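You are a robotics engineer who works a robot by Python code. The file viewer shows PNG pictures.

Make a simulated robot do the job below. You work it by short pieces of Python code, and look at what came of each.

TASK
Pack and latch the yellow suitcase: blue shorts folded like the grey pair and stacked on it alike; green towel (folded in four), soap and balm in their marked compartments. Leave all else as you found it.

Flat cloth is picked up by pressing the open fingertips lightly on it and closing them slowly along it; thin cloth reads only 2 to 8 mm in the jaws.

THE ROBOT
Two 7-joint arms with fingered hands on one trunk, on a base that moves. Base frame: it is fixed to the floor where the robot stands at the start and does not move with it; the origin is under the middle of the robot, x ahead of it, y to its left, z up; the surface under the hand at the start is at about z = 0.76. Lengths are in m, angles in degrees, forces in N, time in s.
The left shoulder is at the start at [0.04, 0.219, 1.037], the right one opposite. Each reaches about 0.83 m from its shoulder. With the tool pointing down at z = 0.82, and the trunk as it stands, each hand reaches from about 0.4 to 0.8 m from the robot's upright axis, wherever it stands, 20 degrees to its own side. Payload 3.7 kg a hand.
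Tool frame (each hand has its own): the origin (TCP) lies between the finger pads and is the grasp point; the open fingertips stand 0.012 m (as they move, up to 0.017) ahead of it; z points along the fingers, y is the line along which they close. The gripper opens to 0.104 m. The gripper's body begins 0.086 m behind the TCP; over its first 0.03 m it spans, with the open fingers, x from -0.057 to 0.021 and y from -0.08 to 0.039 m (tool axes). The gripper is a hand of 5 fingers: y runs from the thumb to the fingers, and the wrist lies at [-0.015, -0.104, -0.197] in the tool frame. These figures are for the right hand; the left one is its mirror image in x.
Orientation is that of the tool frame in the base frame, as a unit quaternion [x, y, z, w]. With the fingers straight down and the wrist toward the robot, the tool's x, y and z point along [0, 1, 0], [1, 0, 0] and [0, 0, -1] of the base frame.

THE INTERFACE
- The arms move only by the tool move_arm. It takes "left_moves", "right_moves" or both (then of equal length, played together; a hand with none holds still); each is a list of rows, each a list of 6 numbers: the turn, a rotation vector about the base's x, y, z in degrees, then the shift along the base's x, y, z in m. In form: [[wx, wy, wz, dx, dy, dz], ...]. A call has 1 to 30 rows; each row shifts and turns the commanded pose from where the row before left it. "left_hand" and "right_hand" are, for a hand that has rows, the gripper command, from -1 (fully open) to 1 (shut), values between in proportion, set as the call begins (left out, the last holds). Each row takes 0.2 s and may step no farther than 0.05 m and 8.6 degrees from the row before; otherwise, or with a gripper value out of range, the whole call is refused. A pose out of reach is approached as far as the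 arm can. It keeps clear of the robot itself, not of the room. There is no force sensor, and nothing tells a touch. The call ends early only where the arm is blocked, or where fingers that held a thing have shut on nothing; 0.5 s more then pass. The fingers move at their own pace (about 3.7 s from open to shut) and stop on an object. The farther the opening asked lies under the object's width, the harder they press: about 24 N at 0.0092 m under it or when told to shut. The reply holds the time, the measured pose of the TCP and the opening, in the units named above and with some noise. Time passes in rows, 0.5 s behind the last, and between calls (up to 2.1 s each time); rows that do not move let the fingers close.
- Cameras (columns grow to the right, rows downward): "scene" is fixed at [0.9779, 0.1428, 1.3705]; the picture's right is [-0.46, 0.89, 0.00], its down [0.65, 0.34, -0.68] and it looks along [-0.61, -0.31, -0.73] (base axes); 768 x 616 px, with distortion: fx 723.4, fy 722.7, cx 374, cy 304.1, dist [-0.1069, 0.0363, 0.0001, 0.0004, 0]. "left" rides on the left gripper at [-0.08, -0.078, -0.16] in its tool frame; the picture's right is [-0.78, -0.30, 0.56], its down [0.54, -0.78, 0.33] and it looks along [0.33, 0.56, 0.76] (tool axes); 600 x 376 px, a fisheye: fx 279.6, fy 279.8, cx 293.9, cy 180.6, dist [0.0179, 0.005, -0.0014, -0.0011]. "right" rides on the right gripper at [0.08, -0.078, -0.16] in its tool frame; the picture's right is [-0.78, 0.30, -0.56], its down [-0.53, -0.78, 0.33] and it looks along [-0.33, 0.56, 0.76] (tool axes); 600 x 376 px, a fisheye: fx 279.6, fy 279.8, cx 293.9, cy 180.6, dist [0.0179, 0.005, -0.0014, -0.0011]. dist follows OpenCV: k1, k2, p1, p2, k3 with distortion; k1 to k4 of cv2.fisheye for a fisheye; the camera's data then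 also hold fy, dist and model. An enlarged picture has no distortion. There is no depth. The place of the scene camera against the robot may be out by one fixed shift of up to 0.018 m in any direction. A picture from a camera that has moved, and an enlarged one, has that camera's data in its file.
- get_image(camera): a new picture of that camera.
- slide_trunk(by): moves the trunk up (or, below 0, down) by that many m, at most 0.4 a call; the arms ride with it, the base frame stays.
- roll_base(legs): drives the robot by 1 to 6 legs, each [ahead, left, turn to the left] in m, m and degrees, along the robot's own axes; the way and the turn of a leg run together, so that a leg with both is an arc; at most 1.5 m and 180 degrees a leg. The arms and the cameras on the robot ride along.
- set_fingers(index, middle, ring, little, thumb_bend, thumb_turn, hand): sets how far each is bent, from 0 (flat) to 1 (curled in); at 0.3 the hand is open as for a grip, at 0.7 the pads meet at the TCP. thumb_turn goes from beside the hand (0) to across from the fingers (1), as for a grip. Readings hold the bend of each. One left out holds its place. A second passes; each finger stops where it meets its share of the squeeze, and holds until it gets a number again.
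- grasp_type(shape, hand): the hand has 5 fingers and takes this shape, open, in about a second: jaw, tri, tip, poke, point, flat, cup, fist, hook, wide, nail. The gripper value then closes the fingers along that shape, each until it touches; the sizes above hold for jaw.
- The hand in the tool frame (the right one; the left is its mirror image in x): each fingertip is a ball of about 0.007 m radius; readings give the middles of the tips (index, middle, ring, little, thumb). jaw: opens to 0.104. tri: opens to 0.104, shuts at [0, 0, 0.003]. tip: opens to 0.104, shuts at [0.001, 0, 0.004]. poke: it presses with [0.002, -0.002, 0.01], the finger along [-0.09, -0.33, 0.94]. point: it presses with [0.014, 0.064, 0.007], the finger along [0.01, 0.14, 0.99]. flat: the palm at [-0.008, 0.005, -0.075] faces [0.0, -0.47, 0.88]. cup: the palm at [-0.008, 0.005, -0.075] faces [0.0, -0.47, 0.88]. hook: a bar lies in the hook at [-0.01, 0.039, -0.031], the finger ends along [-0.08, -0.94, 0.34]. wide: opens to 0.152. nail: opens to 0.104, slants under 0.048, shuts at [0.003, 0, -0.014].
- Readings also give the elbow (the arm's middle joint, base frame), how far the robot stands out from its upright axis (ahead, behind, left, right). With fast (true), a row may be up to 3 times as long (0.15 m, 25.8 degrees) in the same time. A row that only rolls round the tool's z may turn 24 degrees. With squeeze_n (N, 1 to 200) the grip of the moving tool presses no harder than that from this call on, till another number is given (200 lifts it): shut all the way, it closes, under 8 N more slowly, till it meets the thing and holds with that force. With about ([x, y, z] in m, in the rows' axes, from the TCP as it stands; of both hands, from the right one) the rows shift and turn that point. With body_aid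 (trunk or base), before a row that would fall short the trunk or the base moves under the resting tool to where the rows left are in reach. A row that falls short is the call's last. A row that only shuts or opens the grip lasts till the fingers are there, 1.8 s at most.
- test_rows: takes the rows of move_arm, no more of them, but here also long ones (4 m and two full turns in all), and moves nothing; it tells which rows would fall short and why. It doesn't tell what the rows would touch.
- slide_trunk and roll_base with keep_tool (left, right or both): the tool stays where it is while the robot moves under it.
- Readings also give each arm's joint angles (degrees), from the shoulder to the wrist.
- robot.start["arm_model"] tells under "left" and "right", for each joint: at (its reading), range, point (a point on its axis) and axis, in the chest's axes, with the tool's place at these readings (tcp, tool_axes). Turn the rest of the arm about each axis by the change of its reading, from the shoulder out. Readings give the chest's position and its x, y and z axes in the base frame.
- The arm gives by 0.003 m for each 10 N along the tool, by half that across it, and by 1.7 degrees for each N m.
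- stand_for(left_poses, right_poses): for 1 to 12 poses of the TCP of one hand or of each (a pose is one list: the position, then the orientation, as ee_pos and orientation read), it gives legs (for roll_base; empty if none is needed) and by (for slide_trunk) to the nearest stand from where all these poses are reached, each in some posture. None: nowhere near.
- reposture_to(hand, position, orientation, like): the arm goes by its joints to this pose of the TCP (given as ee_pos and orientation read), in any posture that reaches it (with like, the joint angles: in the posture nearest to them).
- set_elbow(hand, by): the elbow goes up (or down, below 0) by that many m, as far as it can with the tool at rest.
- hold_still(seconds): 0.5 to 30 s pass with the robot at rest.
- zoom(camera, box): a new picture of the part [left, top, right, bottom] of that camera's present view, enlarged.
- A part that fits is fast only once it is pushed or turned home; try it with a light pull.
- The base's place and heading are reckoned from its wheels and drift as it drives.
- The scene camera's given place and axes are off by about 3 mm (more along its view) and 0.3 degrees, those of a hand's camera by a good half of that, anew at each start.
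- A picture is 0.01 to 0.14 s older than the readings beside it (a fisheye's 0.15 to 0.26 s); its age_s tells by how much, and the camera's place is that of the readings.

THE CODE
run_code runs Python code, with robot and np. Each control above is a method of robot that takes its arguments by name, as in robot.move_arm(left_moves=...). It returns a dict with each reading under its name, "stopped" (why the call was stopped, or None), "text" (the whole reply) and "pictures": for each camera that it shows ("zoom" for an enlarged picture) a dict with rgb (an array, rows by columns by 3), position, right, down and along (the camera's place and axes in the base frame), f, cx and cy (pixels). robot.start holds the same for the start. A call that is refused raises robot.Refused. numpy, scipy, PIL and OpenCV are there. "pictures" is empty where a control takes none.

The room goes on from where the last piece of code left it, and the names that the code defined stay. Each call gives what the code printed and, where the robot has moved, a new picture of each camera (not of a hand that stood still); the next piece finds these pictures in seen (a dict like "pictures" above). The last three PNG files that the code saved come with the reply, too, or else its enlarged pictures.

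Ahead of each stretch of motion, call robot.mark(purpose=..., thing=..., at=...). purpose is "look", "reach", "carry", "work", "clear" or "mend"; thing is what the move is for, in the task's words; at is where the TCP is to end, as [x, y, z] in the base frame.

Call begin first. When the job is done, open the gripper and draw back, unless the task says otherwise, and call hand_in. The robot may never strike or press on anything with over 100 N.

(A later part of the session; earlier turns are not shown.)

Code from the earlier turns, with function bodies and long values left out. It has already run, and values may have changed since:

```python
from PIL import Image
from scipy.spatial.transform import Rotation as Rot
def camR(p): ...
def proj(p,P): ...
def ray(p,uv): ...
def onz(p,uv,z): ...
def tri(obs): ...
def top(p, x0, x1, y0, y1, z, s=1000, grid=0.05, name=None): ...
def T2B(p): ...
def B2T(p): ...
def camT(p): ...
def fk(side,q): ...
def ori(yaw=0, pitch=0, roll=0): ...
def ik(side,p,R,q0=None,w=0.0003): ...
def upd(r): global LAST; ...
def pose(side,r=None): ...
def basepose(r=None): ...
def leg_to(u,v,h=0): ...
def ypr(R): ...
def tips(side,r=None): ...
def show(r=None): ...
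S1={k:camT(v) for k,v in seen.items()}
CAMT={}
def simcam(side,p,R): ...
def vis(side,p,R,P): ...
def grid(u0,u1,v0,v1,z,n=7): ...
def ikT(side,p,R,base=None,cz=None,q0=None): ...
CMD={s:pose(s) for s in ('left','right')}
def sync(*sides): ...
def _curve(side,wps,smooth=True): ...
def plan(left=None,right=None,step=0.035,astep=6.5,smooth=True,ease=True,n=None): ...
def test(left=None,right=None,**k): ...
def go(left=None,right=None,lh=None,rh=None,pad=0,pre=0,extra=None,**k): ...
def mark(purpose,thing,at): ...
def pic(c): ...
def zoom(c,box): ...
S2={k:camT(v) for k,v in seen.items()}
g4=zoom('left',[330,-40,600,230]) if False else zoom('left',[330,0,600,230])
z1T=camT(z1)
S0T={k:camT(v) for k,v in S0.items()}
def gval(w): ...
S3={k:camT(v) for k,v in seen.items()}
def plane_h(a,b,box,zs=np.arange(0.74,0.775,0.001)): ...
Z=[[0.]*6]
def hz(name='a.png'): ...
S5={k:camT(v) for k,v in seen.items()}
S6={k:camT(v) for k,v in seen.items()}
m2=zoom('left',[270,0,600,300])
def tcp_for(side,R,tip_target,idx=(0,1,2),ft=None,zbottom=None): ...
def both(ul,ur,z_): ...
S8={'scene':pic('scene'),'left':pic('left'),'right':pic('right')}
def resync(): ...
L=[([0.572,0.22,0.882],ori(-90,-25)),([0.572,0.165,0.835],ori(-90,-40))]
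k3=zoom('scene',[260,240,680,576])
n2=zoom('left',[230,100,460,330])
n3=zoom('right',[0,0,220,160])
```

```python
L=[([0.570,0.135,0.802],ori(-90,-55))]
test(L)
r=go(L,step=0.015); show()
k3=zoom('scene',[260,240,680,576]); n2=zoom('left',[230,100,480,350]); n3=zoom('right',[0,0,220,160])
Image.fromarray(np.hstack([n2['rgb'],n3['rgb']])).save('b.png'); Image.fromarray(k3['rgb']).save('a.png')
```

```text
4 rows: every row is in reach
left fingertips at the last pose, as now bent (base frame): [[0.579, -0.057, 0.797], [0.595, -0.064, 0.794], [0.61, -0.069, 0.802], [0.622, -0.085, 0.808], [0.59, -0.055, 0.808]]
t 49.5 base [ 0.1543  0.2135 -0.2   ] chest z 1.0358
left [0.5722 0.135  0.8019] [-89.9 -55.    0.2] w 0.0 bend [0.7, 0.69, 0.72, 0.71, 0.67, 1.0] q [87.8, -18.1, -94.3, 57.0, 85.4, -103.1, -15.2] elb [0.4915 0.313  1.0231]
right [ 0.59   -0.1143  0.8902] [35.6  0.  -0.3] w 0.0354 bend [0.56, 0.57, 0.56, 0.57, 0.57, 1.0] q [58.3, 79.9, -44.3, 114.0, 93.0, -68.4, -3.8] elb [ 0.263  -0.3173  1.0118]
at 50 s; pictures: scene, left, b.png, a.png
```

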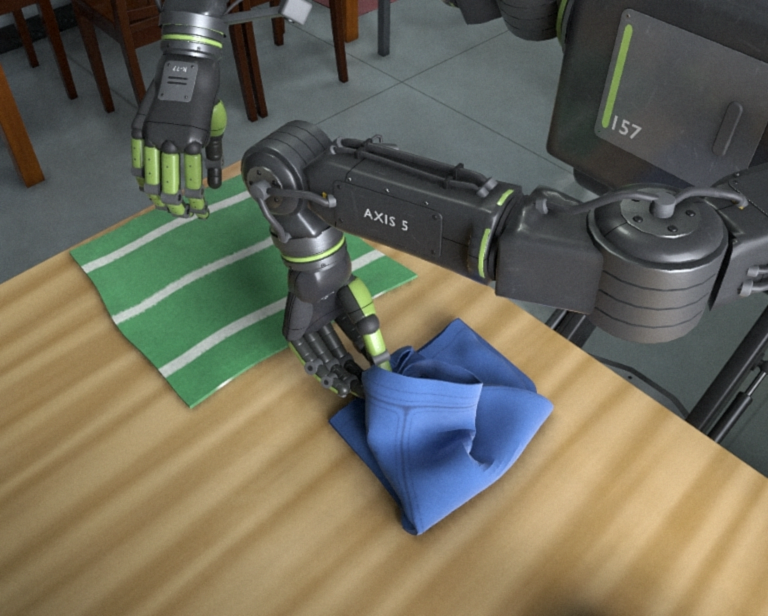

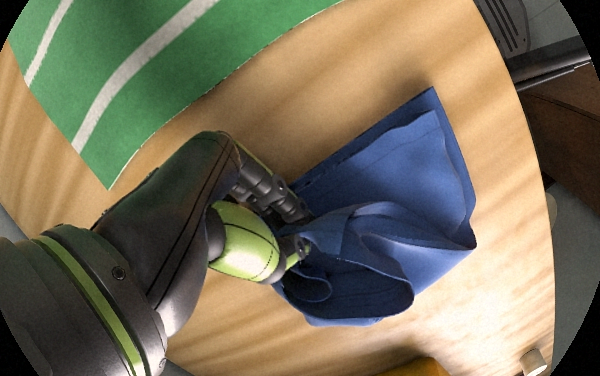

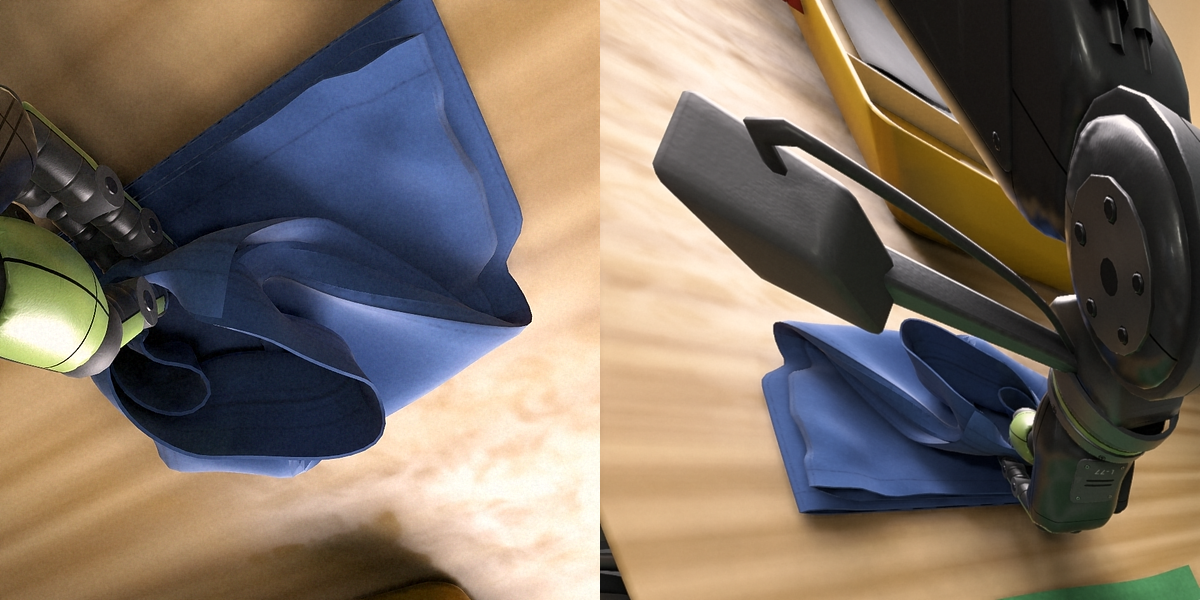

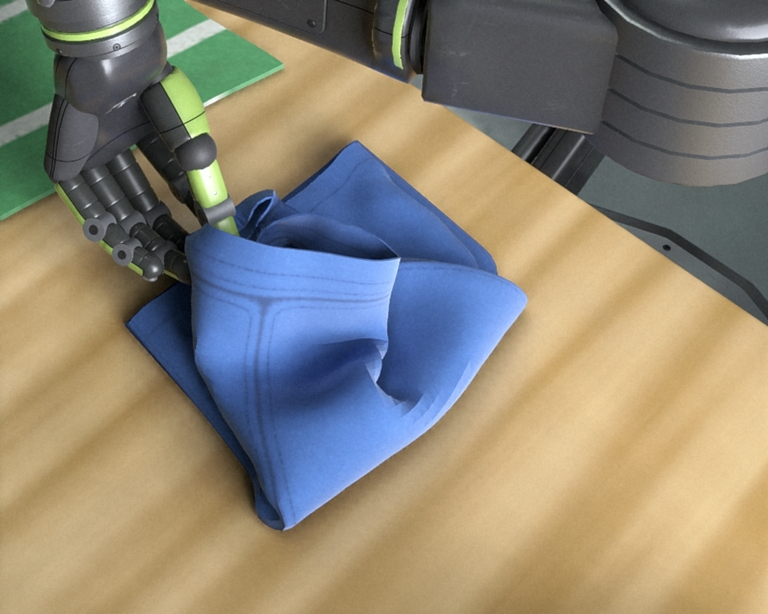

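```python
mark('clear','blue shorts',[0.56,0.09,0.87])
L=[([0.572,0.075,0.808],ori(-90,-35)),([0.565,0.07,0.87],ori(-85,-15))]
test(L)
r=go(L,step=0.02,lh=gval(0.025),pre=2); show()
k3=zoom('scene',[260,240,680,576]); n2=zoom('left',[260,120,516,376]); n3=zoom('right',[0,0,220,160])
Image.fromarray(np.hstack([n2['rgb'],n3['rgb']])).save('b.png'); Image.fromarray(k3['rgb']).save('a.png')
```

```text
8 rows: every row is in reach
left fingertips at the last pose, as now bent (base frame): [[0.552, -0.121, 0.865], [0.568, -0.128, 0.864], [0.585, -0.127, 0.87], [0.599, -0.136, 0.881], [0.565, -0.112, 0.871]]
t 52.9 base [ 0.1543  0.2135 -0.2   ] chest z 1.0366
left [0.5668 0.0704 0.8702] [-85.  -14.9   0.2] w 0.0255 bend [0.6, 0.6, 0.6, 0.6, 0.6, 1.0] q [92.5, -0.4, -83.3, 81.0, 92.5, -74.8, -3.5] elb [0.513  0.4087 1.053 ]
right [ 0.5903 -0.1148  0.8901] [35.6  0.1 -0.1] w 0.0354 bend [0.56, 0.57, 0.56, 0.57, 0.57, 1.0] q [59.6, 80.3, -46.2, 114.0, 93.3, -67.7, -4.0] elb [ 0.261  -0.3177  1.015 ]
at 53 s; pictures: scene, left, b.png, a.png
```

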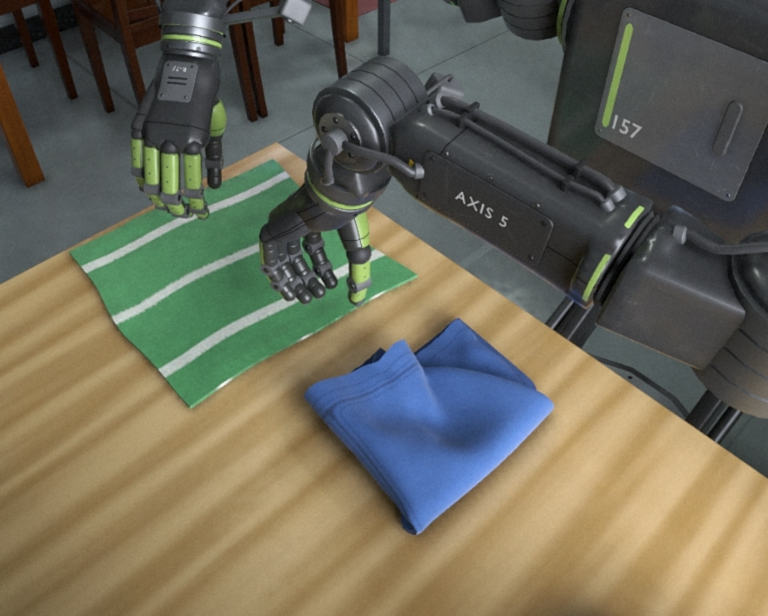

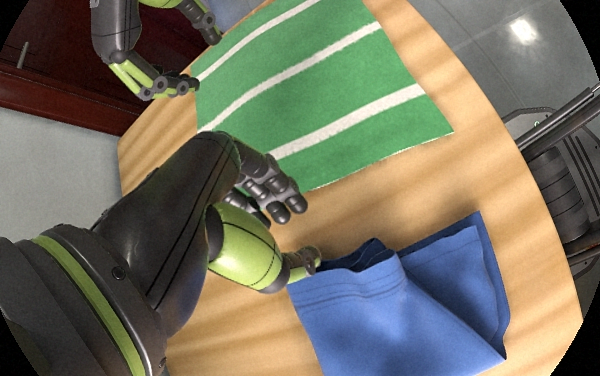

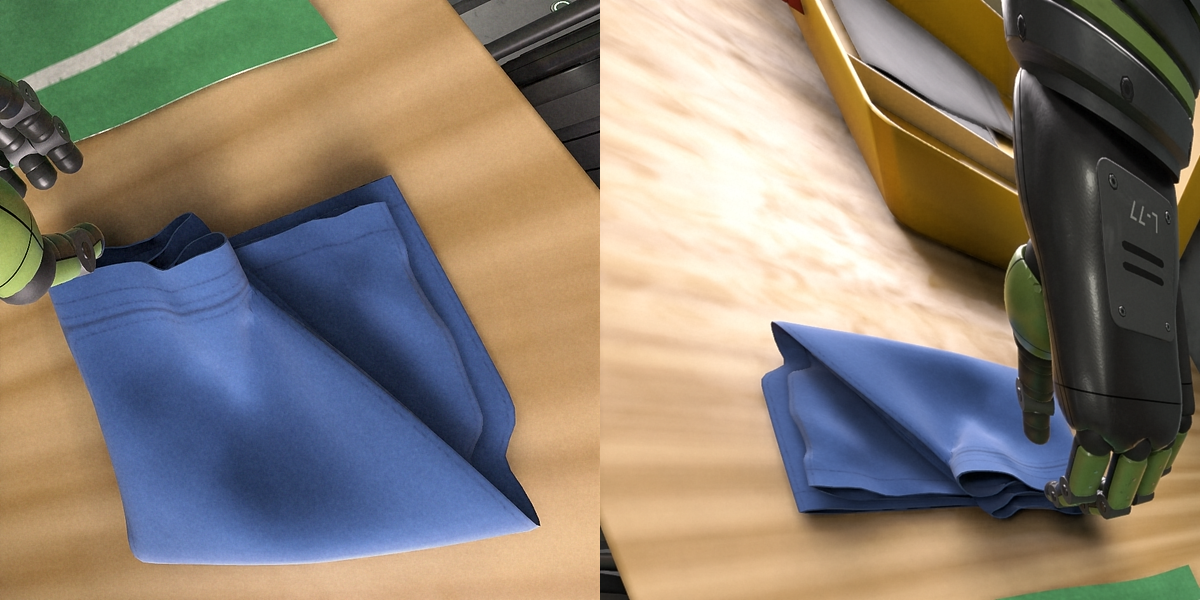

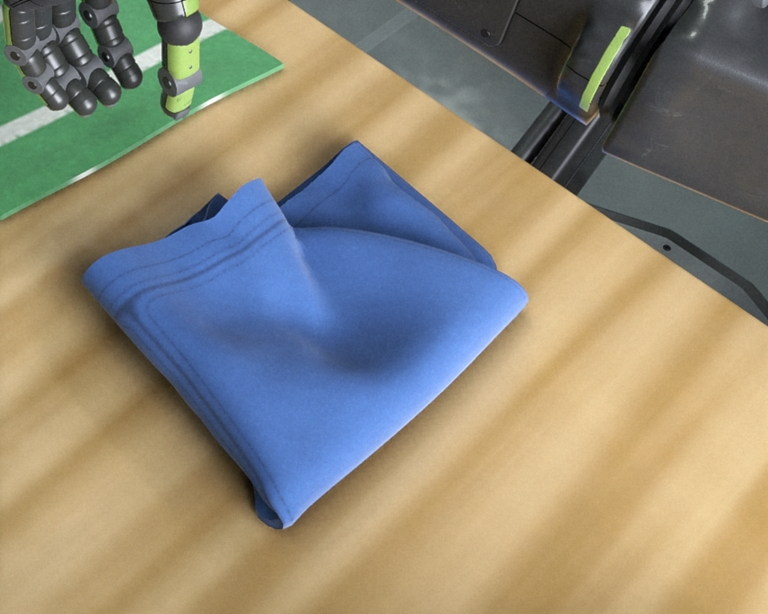

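```python
A=top(n2,0.40,0.70,0.05,0.33,0.77,s=2000,grid=0.02); B=top(k3,0.40,0.70,0.05,0.33,0.775,s=2000,grid=0.02)
Image.fromarray(np.hstack([A,B])).save('a.png')
for k,o in {'fold near':[(n2,(538,523)),(n3,(173,322)),(k3,(527,298))],'fold far':[(n2,(138,562)),(k3,(288,526))],'hem low':[(n2,(390,176)),(n3,(200,512)),(k3,(358,141))],'waist inner':[(n2,(190,213)),(n3,(405,518)),(k3,(219,194))],'waist top':[(n2,(222,234)),(k3,(260,179))]}.items():
    print(k,*tri(o), tri(o[:2])[0])
```

```text
fold near [0.4591 0.2727 0.7672] [0.0056 0.0007 0.0055] [0.4618 0.2626 0.7756]
fold far [0.6556 0.2722 0.7684] [0.0067 0.0067] [0.6556 0.2722 0.7684]
hem low [0.4313 0.1195 0.7559] [0.0055 0.0009 0.0063] [0.4343 0.1162 0.7585]
waist inner [0.5383 0.0964 0.7712] [0.0026 0.0074 0.0098] [0.543  0.0942 0.7668]
waist top [0.5204 0.1167 0.7917] [0.007 0.007] [0.5204 0.1167 0.7917]
at 53 s; pictures: a.png
```

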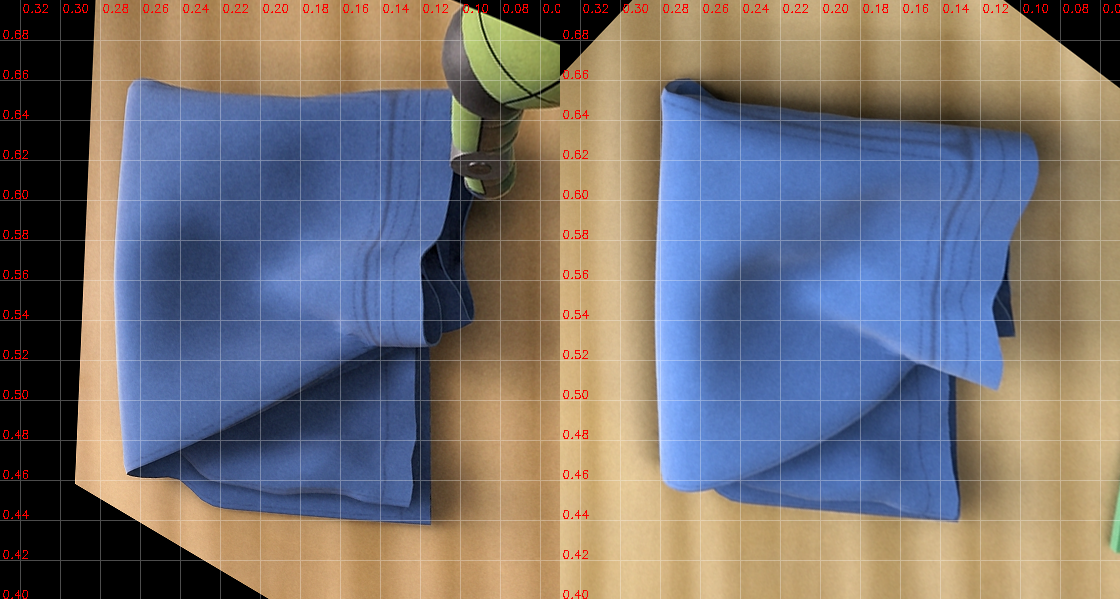

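```python
RW=ori(-90,8)
mark('reach','blue shorts',[0.552,0.253,0.772])
L=[([0.555,0.22,0.85],ori(-90,3)),([0.552,0.254,0.81],RW)]
r=go(L,step=0.03,lh=gval(0.05)); show()
n1=zoom('left',[230,130,450,350])
top(n1,0.44,0.66,0.15,0.33,0.766,s=3000,grid=0.01,name='a.png')
Image.fromarray(n1['rgb']).save('b.png')
print(tips('left'))
```

```text
t 55.0 base [ 0.1543  0.2135 -0.2   ] chest z 1.0371
left [0.5537 0.254  0.81  ] [-90.1   7.7   0.3] w 0.0486 bend [0.51, 0.51, 0.51, 0.51, 0.53, 1.0] q [70.0, 44.4, -73.6, 111.7, 98.5, -56.9, -30.8] elb [0.4243 0.6391 0.9608]
right [ 0.5903 -0.1148  0.8902] [35.6  0.1 -0.1] w 0.0354 bend [0.56, 0.57, 0.56, 0.57, 0.57, 1.0] q [58.3, 80.2, -44.9, 113.8, 93.3, -67.7, -4.3] elb [ 0.2609 -0.3179  1.014 ]
[[0.5481 0.2223 0.8107]
 [0.5643 0.2222 0.8103]
 [0.5814 0.223  0.8143]
 [0.5967 0.2221 0.8265]
 [0.554  0.2866 0.8024]]
at 55 s; pictures: scene, left, a.png, b.png
```

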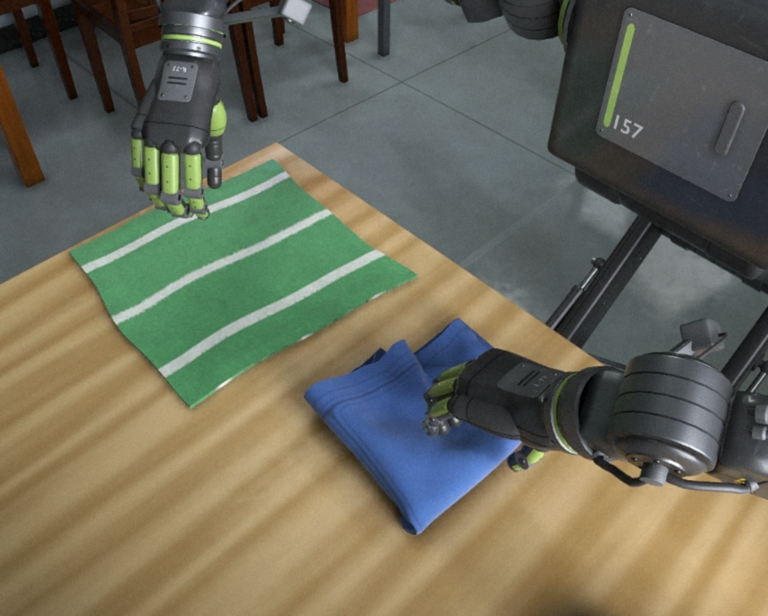

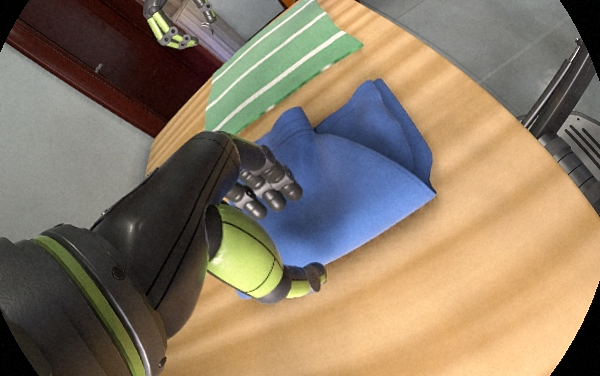

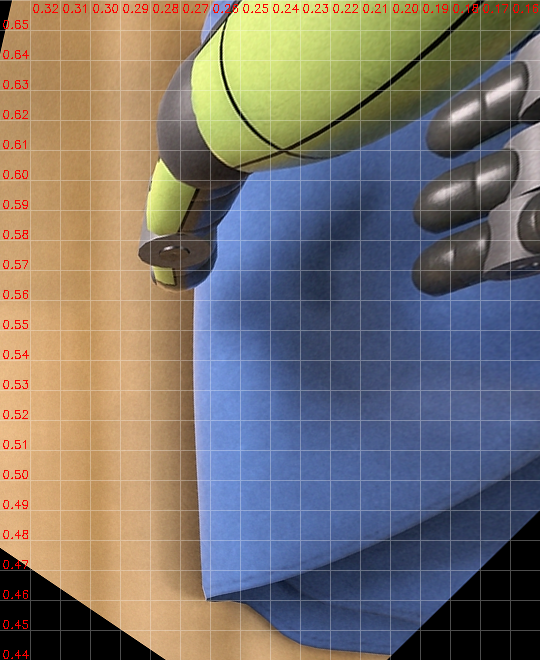

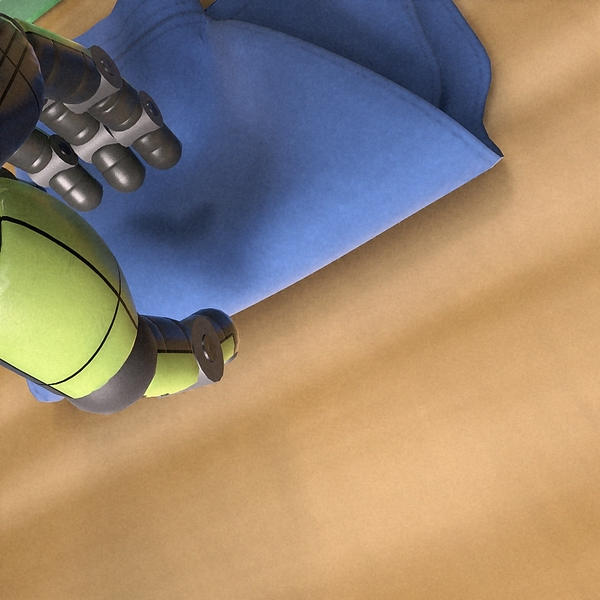

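```python
r=go([([0.552,0.246,0.79],None),([0.552,0.246,0.7715],None)],step=0.014); show(); print(tips('left'))
n1=zoom('left',[230,130,450,350])
mark('work','blue shorts',[0.552,0.246,0.772])
r=upd(robot.move_arm(left_moves=Z*2,left_hand=1)); show(); print(r['left_fingertips']); print(tips('left'))
n2=zoom('left',[230,130,450,350]); k3=zoom('scene',[260,240,680,576])
Image.fromarray(np.hstack([n1['rgb'],n2['rgb']])).save('b.png'); Image.fromarray(k3['rgb']).save('a.png')
```

```text
t 56.2 base [ 0.1542  0.2136 -0.2   ] chest z 1.0358
left [0.5534 0.2462 0.7752] [-89.9   8.   -0. ] w 0.0488 bend [0.51, 0.51, 0.51, 0.51, 0.52, 1.0] q [67.3, 43.1, -76.7, 109.8, 96.1, -53.2, -32.6] elb [0.4241 0.6338 0.9461]
right [ 0.5897 -0.1144  0.8907] [35.6  0.  -0.3] w 0.0354 bend [0.56, 0.57, 0.56, 0.57, 0.57, 1.0] q [58.5, 80.1, -44.8, 113.8, 93.4, -68.0, -4.2] elb [ 0.2609 -0.3178  1.0131]
[[0.5474 0.2146 0.7751]
 [0.5641 0.2145 0.7756]
 [0.5812 0.2152 0.7796]
 [0.5966 0.2144 0.7917]
 [0.5537 0.2787 0.7675]]
t 59.1 base [ 0.1543  0.2136 -0.2   ] chest z 1.0357
left [0.554  0.2455 0.7758] [-90.1   8.3   0.3] w 0.0075 bend [0.68, 0.68, 0.7, 0.71, 0.67, 1.0] q [67.2, 43.2, -76.5, 109.9, 96.2, -53.0, -32.9] elb [0.4241 0.6338 0.9461]
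right [ 0.5898 -0.1145  0.8906] [35.6  0.  -0.3] w 0.0354 bend [0.56, 0.57, 0.56, 0.57, 0.57, 1.0] q [58.5, 80.1, -44.8, 113.8, 93.4, -68.0, -4.2] elb [ 0.2609 -0.3178  1.0131]
[[-0.0048, 0.0098, 0.0026], [0.0109, 0.0104, 0.0039], [0.028, 0.0074, 0.0009], [0.0419, 0.0064, -0.0134], [0.0018, -0.0088, 0.0002]]
[[0.5492 0.2355 0.7746]
 [0.5649 0.2347 0.7735]
 [0.582  0.2381 0.7761]
 [0.5958 0.2411 0.7902]
 [0.5558 0.2542 0.7743]]
at 59 s; pictures: scene, left, b.png, a.png
```

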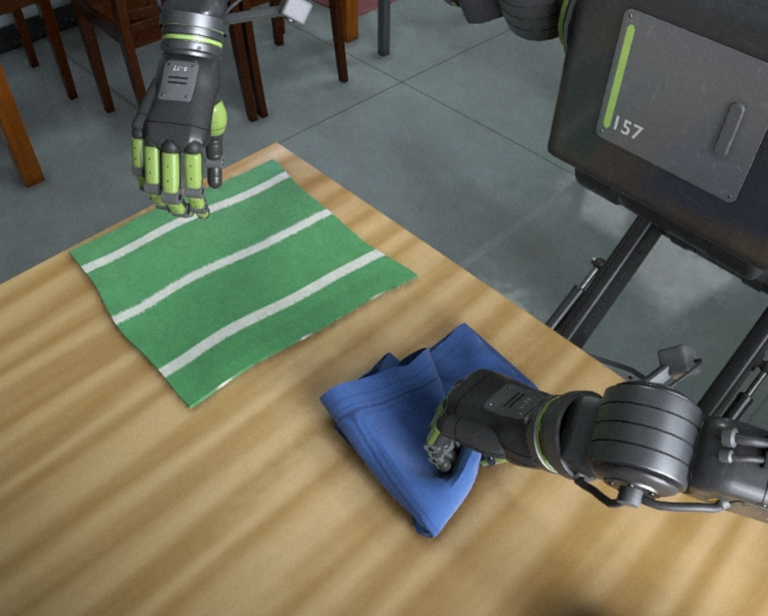

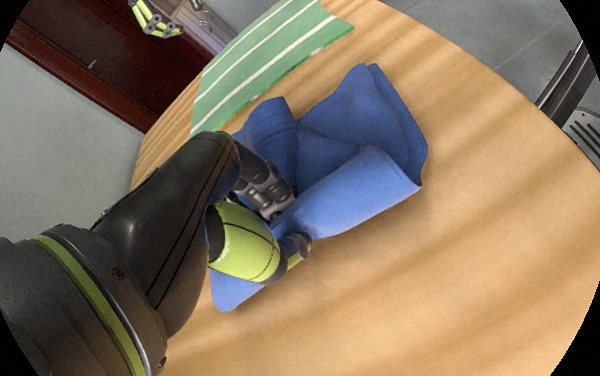

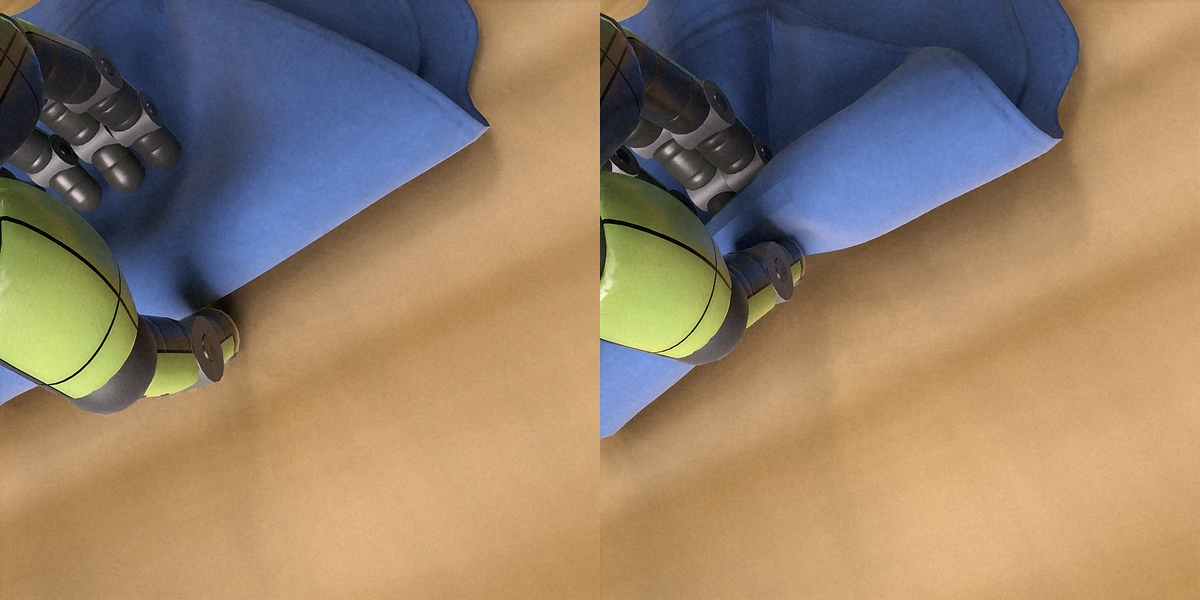

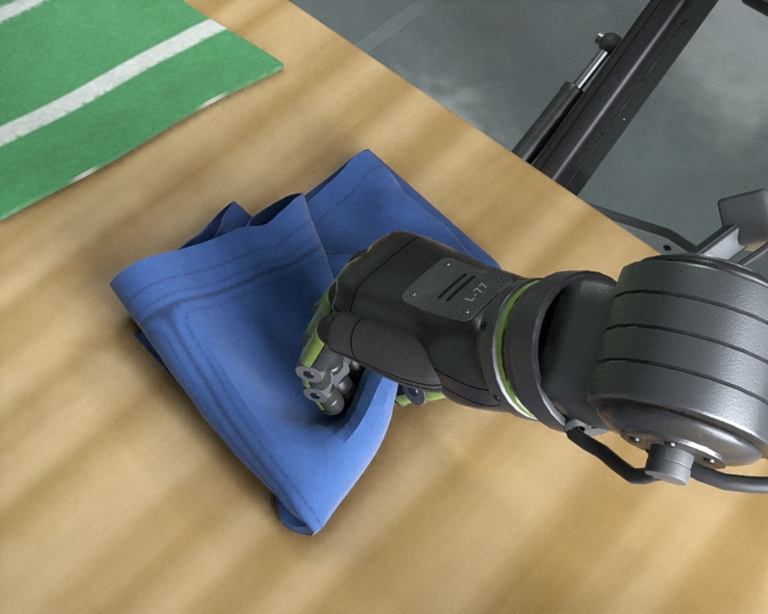

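```python
mark('carry','blue shorts',[0.66,0.82,0.81])
r=go([([0.552,0.243,0.81],ori(-90,15)),([0.552,0.225,0.88],ori(-90,22))],step=0.018); show()
n2=zoom('left',[200,60,480,340]); k3=zoom('scene',[260,240,680,576]); n3=zoom('right',[0,0,220,160])
Image.fromarray(np.hstack([n2['rgb'],n3['rgb']])).save('b.png'); Image.fromarray(k3['rgb']).save('a.png')
```

```text
t 61.2 base [ 0.1542  0.2136 -0.2   ] chest z 1.0354
left [0.5542 0.2252 0.8806] [-90.2  21.7   0.1] w 0.004 bend [0.67, 0.69, 0.71, 0.71, 0.68, 1.0] q [70.0, 45.1, -66.7, 112.3, 109.6, -51.4, -34.3] elb [0.4223 0.6426 0.9618]
right [ 0.5902 -0.1145  0.89  ] [35.6  0.1 -0.1] w 0.0354 bend [0.56, 0.57, 0.56, 0.57, 0.57, 1.0] q [58.6, 80.1, -44.8, 113.8, 93.4, -68.1, -4.2] elb [ 0.2621 -0.3175  1.0129]
at 62 s; pictures: scene, left, b.png, a.png
```

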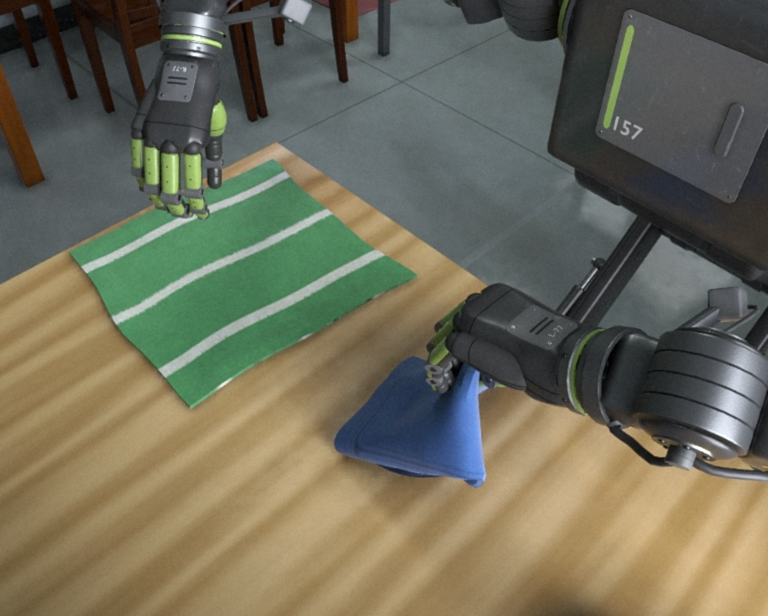

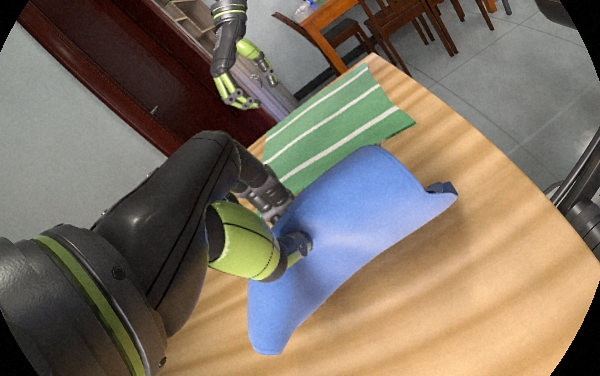

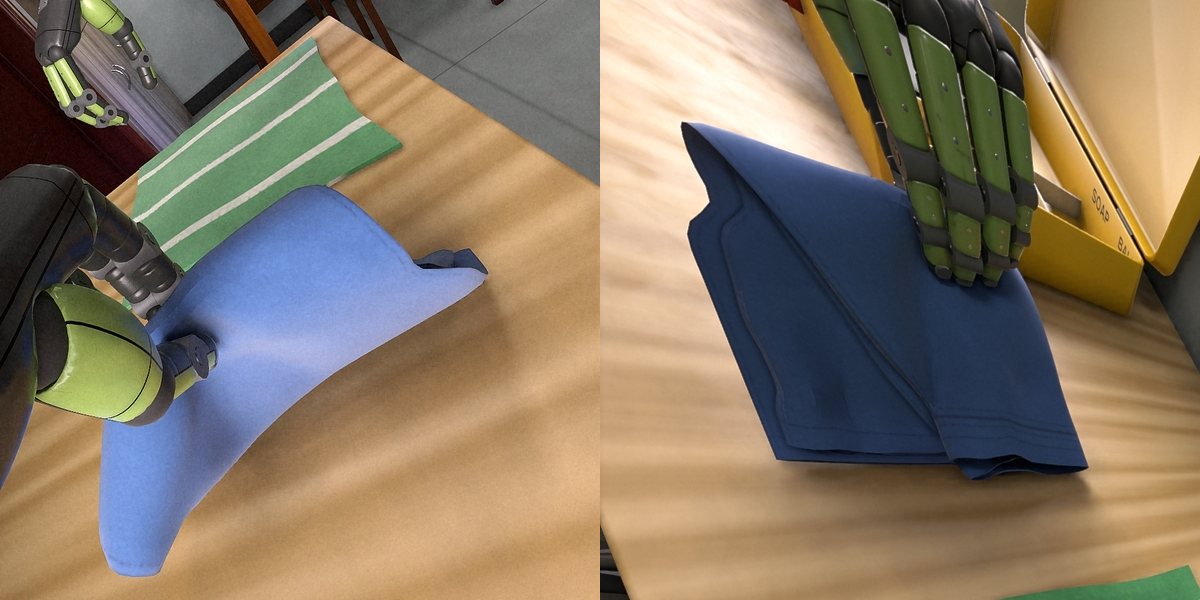

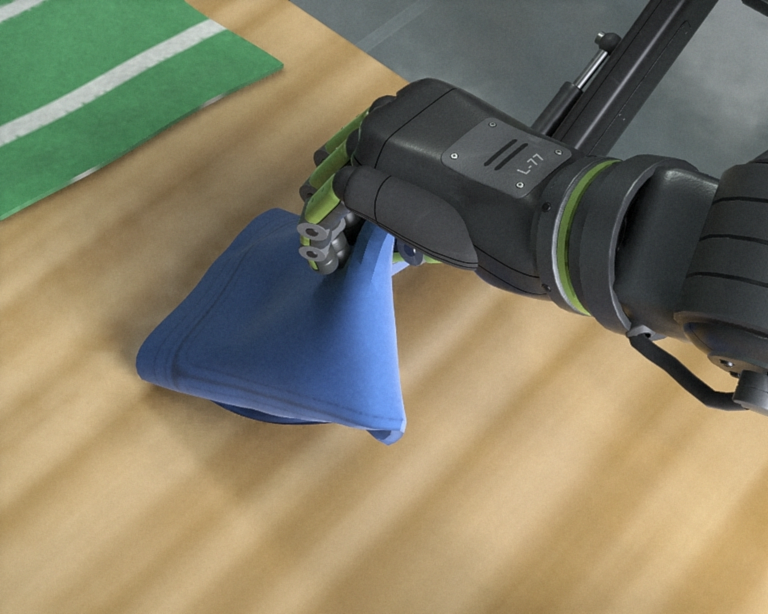

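```python
print('lid top-left',*tri([(S0T['left'],(72,40)),(S1['left'],(10,160)),(S5['left'],(73,157)),(S6['left'],(59,143)),(S2['left'],(131,66))]))
print('lid top-right',*tri([(S5['left'],(172,16)),(m2,(207,179))]))
print('lid bottom-right',*tri([(S1['left'],(239,82)),(S0T['left'],(242,10)),(S3['left'],(183,141)),(g4,(259,163))]))
print('rim FL',*tri([(S0T['left'],(113,178)),(S2['left'],(284,250))]))
print('rim BL',*tri([(z1T,(115,128)),(S2['left'],(265,112))]))
print('rim BR',*tri([(g4,(277,182)),(S1['left'],(246,86))]))
L=[([0.56,0.29,0.99],ori(-72,22)),([0.61,0.58,1.04],ori(-30,22)),([0.71,0.79,1.02],ori(0,22))]
test(L)
for p_,R_ in L+[([0.72,0.80,0.93],ori(0,22)),([0.66,0.80,0.82],ori(0,22))]: 
    q,e,er,P=ikT('left',p_,R_); print(q,e,P[3],P[5])
```

```text
lid top-left [0.9408 0.9365 1.1088] [0.0022 0.0012 0.0049 0.0064 0.0038]
lid top-right [0.9269 0.4689 1.1086] [0.0012 0.0012]
lid bottom-right [0.8905 0.4727 0.829 ] [0.0084 0.0091 0.0111 0.0071]
rim FL [0.5901 0.9343 0.8296] [0.0002 0.0002]
rim BL [0.8769 0.9327 0.8257] [0.0026 0.0026]
rim BR [0.857  0.4677 0.8285] [0.0002 0.0002]
20 rows: every row is in reach
left fingertips at the last pose, as now bent (base frame): [[0.942, 0.507, 1.02], [0.945, 0.519, 1.02], [0.946, 0.537, 1.021], [0.946, 0.552, 1.034], [0.927, 0.515, 1.015]]
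[ 82.  57. -61. 119. 108. -54. -10.] 0.0 [0.3814 0.689  1.0213] [0.5216 0.457  1.1339]
[ 83.  88. -54. 106. 108. -60. -10.] 0.0 [0.2213 0.7494 1.0445] [0.4697 0.6784 1.1839]
[ 86.  77. -58.  70.  89. -57. -11.] 0.0 [0.2814 0.7383 1.0406] [0.5393 0.805  1.1639]
[ 74.  80. -63.  70.  97. -42. -16.] 0.0 [0.2694 0.7413 1.0247] [0.5493 0.8151 1.0738]
[  1.  66.  17.  82.  81. -45. -20.] 0.0 [0.2152 0.7243 0.9111] [0.4893 0.8151 0.9638]
at 62 s; pictures: scene
```

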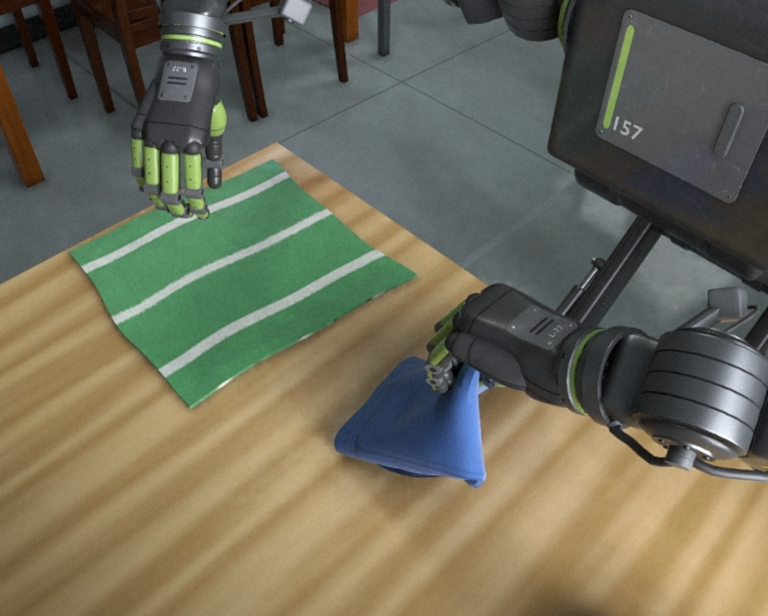

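```python
L=[([0.56,0.28,0.985],ori(-74,24)),([0.61,0.57,1.03],ori(-32,28)),([0.69,0.795,1.0],ori(0,30))]
r=go(L,step=0.035,astep=5); show()
n2=zoom('left',[200,60,516,376]); Image.fromarray(n2['rgb']).save('b.png')
```

```text
t 67.3 base [ 0.1543  0.2135 -0.2   ] chest z 1.0345
left [0.6924 0.7955 0.9999] [-0.2 29.9  0.6] w 0.0011 bend [0.67, 0.7, 0.71, 0.72, 0.69, 1.0] q [69.6, 87.5, -52.2, 79.8, 97.7, -40.9, -12.8] elb [0.2288 0.7478 1.0361]
right [ 0.5899 -0.113   0.8908] [35.6  0.  -0.3] w 0.0354 bend [0.56, 0.57, 0.56, 0.57, 0.57, 1.0] q [58.7, 80.1, -44.7, 113.7, 93.4, -68.3, -4.2] elb [ 0.2621 -0.3176  1.011 ]
at 68 s; pictures: scene, left, b.png
```

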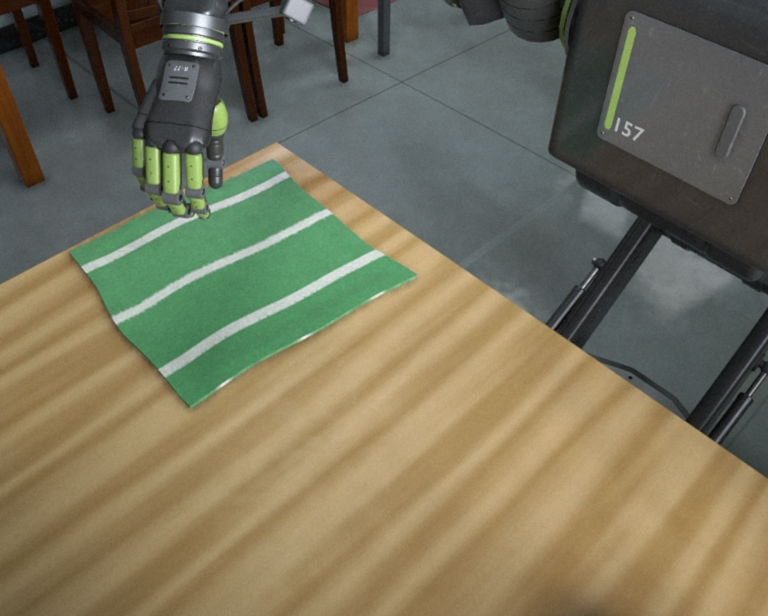

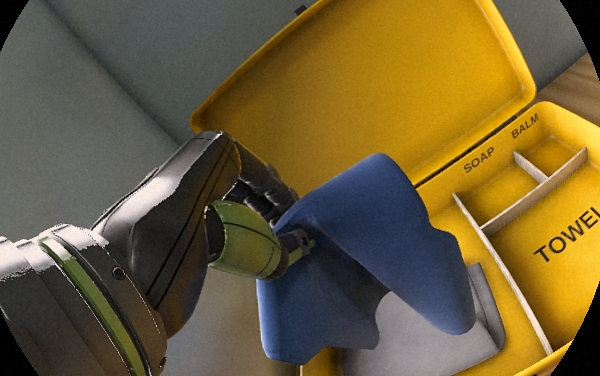

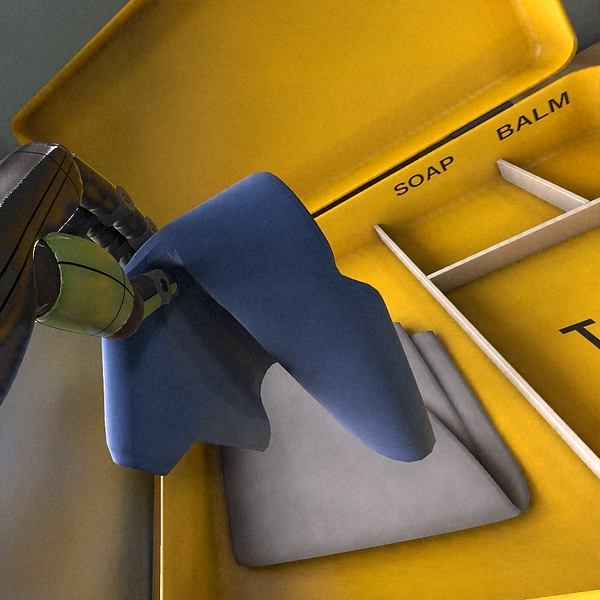

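```python
def onsph(c,uv,ctr,rad):
    d=ray(c,uv); o=np.array(c['position'])-ctr; b=o@d; D=b*b-(o@o-rad*rad)
    if D<0: return ('miss',np.array(c['position'])-b*d)
    return np.array(c['position'])+d*(-b-np.sqrt(D)), np.array(c['position'])+d*(-b+np.sqrt(D))
pc=pose('left')[0]; print(pc,n2['position'])
for k,uv,rad in [('hem out',(428,456),0.175),('hem in',(268,448),0.155),('hem mid',(275,362),0.135),('fold R',(262,172),0.09),('fold L',(135,470),0.10),('notch',(372,284),0.115)]:
    print(k,*onsph(n2,uv,pc,rad))
lp=pic('left')
top(n2,0.56,0.9,0.64,0.98,0.767,s=2000,grid=0.02,name='a.png')
print(onz(n2,(240,564),0.767),onz(n2,(522,512),0.767),onz(n2,(428,277),0.786))
```

```text
[0.6924 0.7955 0.9999] [0.5447 0.7152 1.1   ]
hem out [0.5546 0.7173 1.0742] [0.643  0.7362 0.8428]
hem in [0.5644 0.7322 1.0602] [0.6689 0.8221 0.849 ]
hem mid [0.5825 0.7329 1.0472] [0.712  0.7933 0.8663]
fold R [0.659  0.72   1.0358] [0.7451 0.7236 0.9873]
fold L [0.5934 0.7934 1.0136] [0.6311 0.8539 0.9467]
notch [0.6144 0.7124 1.0153] [0.6897 0.7094 0.9237]
[0.6406 0.9024 0.767 ] [0.6351 0.7133 0.767 ] [0.7848 0.6646 0.786 ]
at 69 s; pictures: a.png
```

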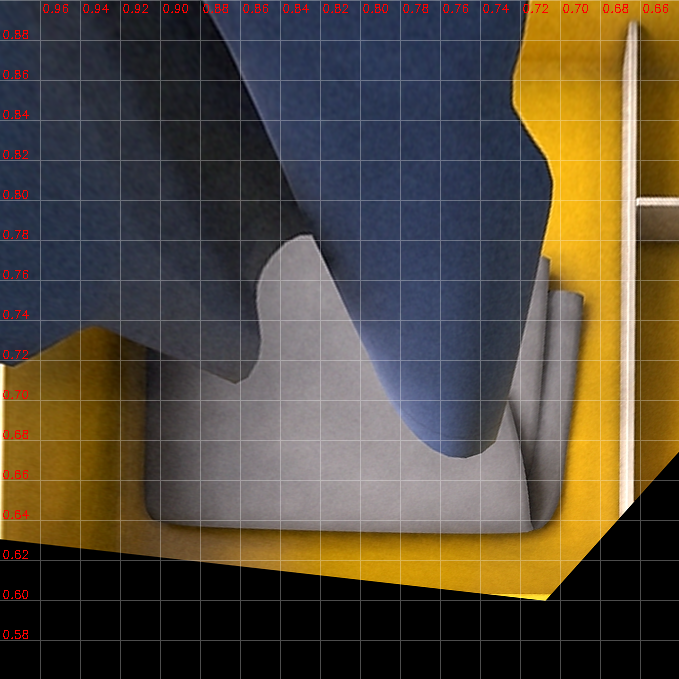

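```python
L=[([0.775,0.803,0.975],ori(0,36)),([0.80,0.803,0.942],ori(0,40)),([0.842,0.803,0.936],ori(0,40))]
L2=[([0.835,0.803,0.915],ori(0,40)),([0.76,0.803,0.895],ori(0,40))]
test(L+L2)
for p_,R_ in L+L2: print(ikT('left',p_,R_)[:3])
```

```text
9 rows: every row is in reach
left fingertips at the last pose, as now bent (base frame): [[0.993, 0.501, 0.899], [0.996, 0.517, 0.897], [0.995, 0.533, 0.896], [0.993, 0.55, 0.907], [0.979, 0.508, 0.889]]
(array([ 69.,  73., -51.,  62., 100., -34., -25.]), np.float64(0.0), np.float64(0.0))
(array([ 62.,  68., -46.,  57., 107., -27., -36.]), np.float64(0.0), np.float64(0.0))
(array([ 69.,  57., -43.,  41., 106., -32., -47.]), np.float64(0.0), np.float64(0.0))
(array([ 64.,  58., -41.,  43., 108., -30., -48.]), np.float64(0.0), np.float64(0.0))
(array([ 43.,  75., -38.,  67., 118., -19., -42.]), np.float64(0.0), np.float64(0.0))
at 69 s; pictures: scene
```

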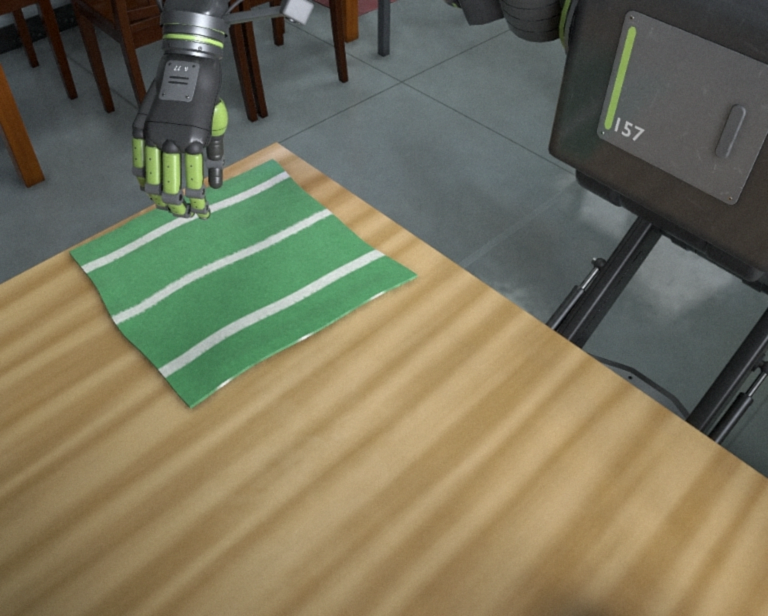

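```python
L=[([0.77,0.803,0.975],ori(0,33)),([0.80,0.803,0.943],ori(0,35)),([0.84,0.803,0.936],ori(0,35))]
r=go(L,step=0.025); show()
n2=zoom('left',[200,60,516,376]); Image.fromarray(n2['rgb']).save('b.png')
```

```text
t 71.4 base [ 0.1542  0.2136 -0.2   ] chest z 1.0344
left [0.8427 0.8032 0.9364] [ 0.  34.8 -0. ] w 0.0011 bend [0.67, 0.7, 0.71, 0.72, 0.69, 1.0] q [74.2, 55.2, -45.9, 37.4, 99.3, -37.4, -41.5] elb [0.3858 0.6829 0.9961]
right [ 0.5901 -0.1131  0.8907] [35.6  0.  -0.3] w 0.0354 bend [0.56, 0.57, 0.56, 0.57, 0.57, 1.0] q [58.7, 80.2, -44.7, 113.8, 93.5, -68.2, -4.2] elb [ 0.2611 -0.3178  1.012 ]
at 72 s; pictures: scene, left, b.png
```

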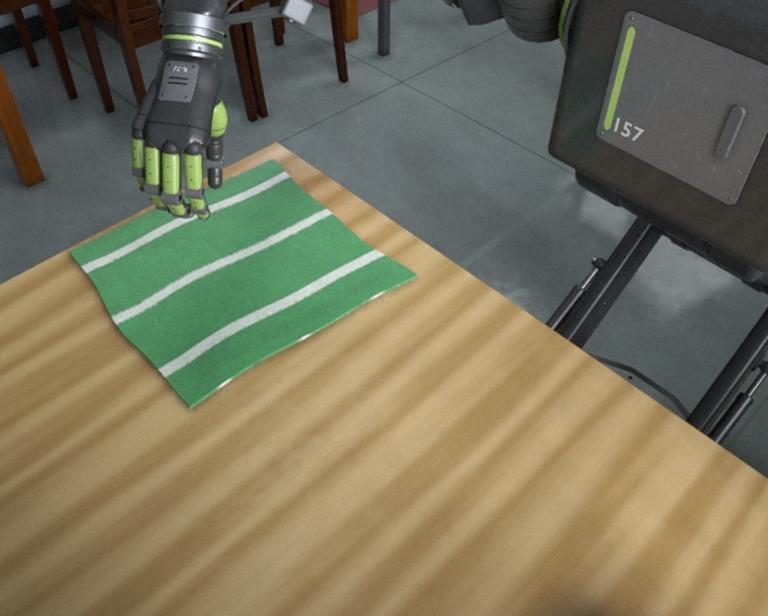

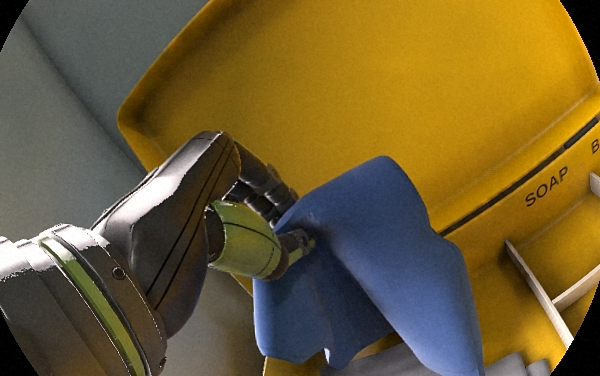

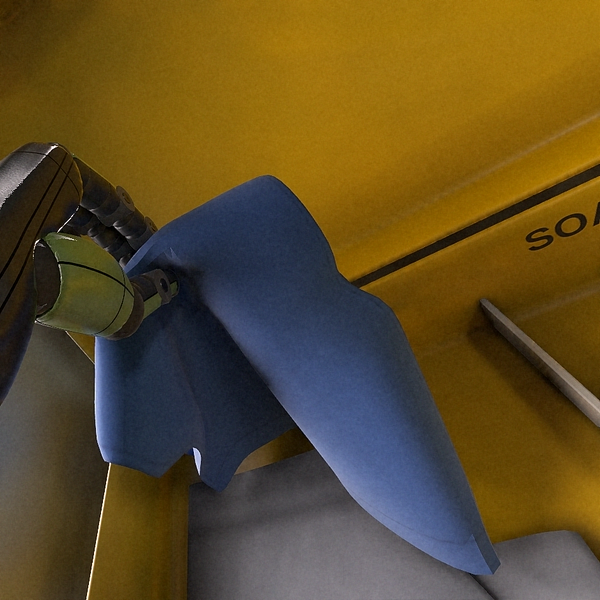

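```python
pc=pose('left')[0]
print('hem out',onz(n2,(495,570),0.77),onsph(n2,(495,570),pc,0.18)[1]); print('hem in',onz(n2,(220,490),0.77),onsph(n2,(220,490),pc,0.155)[1])
L2=[([0.822,0.803,0.916],ori(0,35)),([0.745,0.803,0.892],ori(0,33))]
r=go(L2,step=0.02); show()
n2=zoom('left',[200,60,516,376]); Image.fromarray(n2['rgb']).save('b.png')
```

```text
hem out [0.764 0.743 0.77 ] [0.7579 0.7415 0.7902]
hem in [0.8247 0.8774 0.77  ] [0.8104 0.8614 0.7964]
t 73.9 base [ 0.1543  0.2135 -0.2   ] chest z 1.0344
left [0.7475 0.8036 0.8925] [-0.1 33.  -0.3] w 0.0011 bend [0.67, 0.7, 0.71, 0.72, 0.69, 1.0] q [52.0, 77.6, -47.3, 68.4, 109.6, -25.3, -30.4] elb [0.2704 0.7379 0.9951]
right [ 0.5901 -0.113   0.8907] [35.6  0.  -0.3] w 0.0354 bend [0.56, 0.57, 0.56, 0.57, 0.57, 1.0] q [58.7, 80.1, -44.7, 113.7, 93.4, -68.3, -4.2] elb [ 0.2621 -0.3175  1.011 ]
at 74 s; pictures: scene, left, b.png
```

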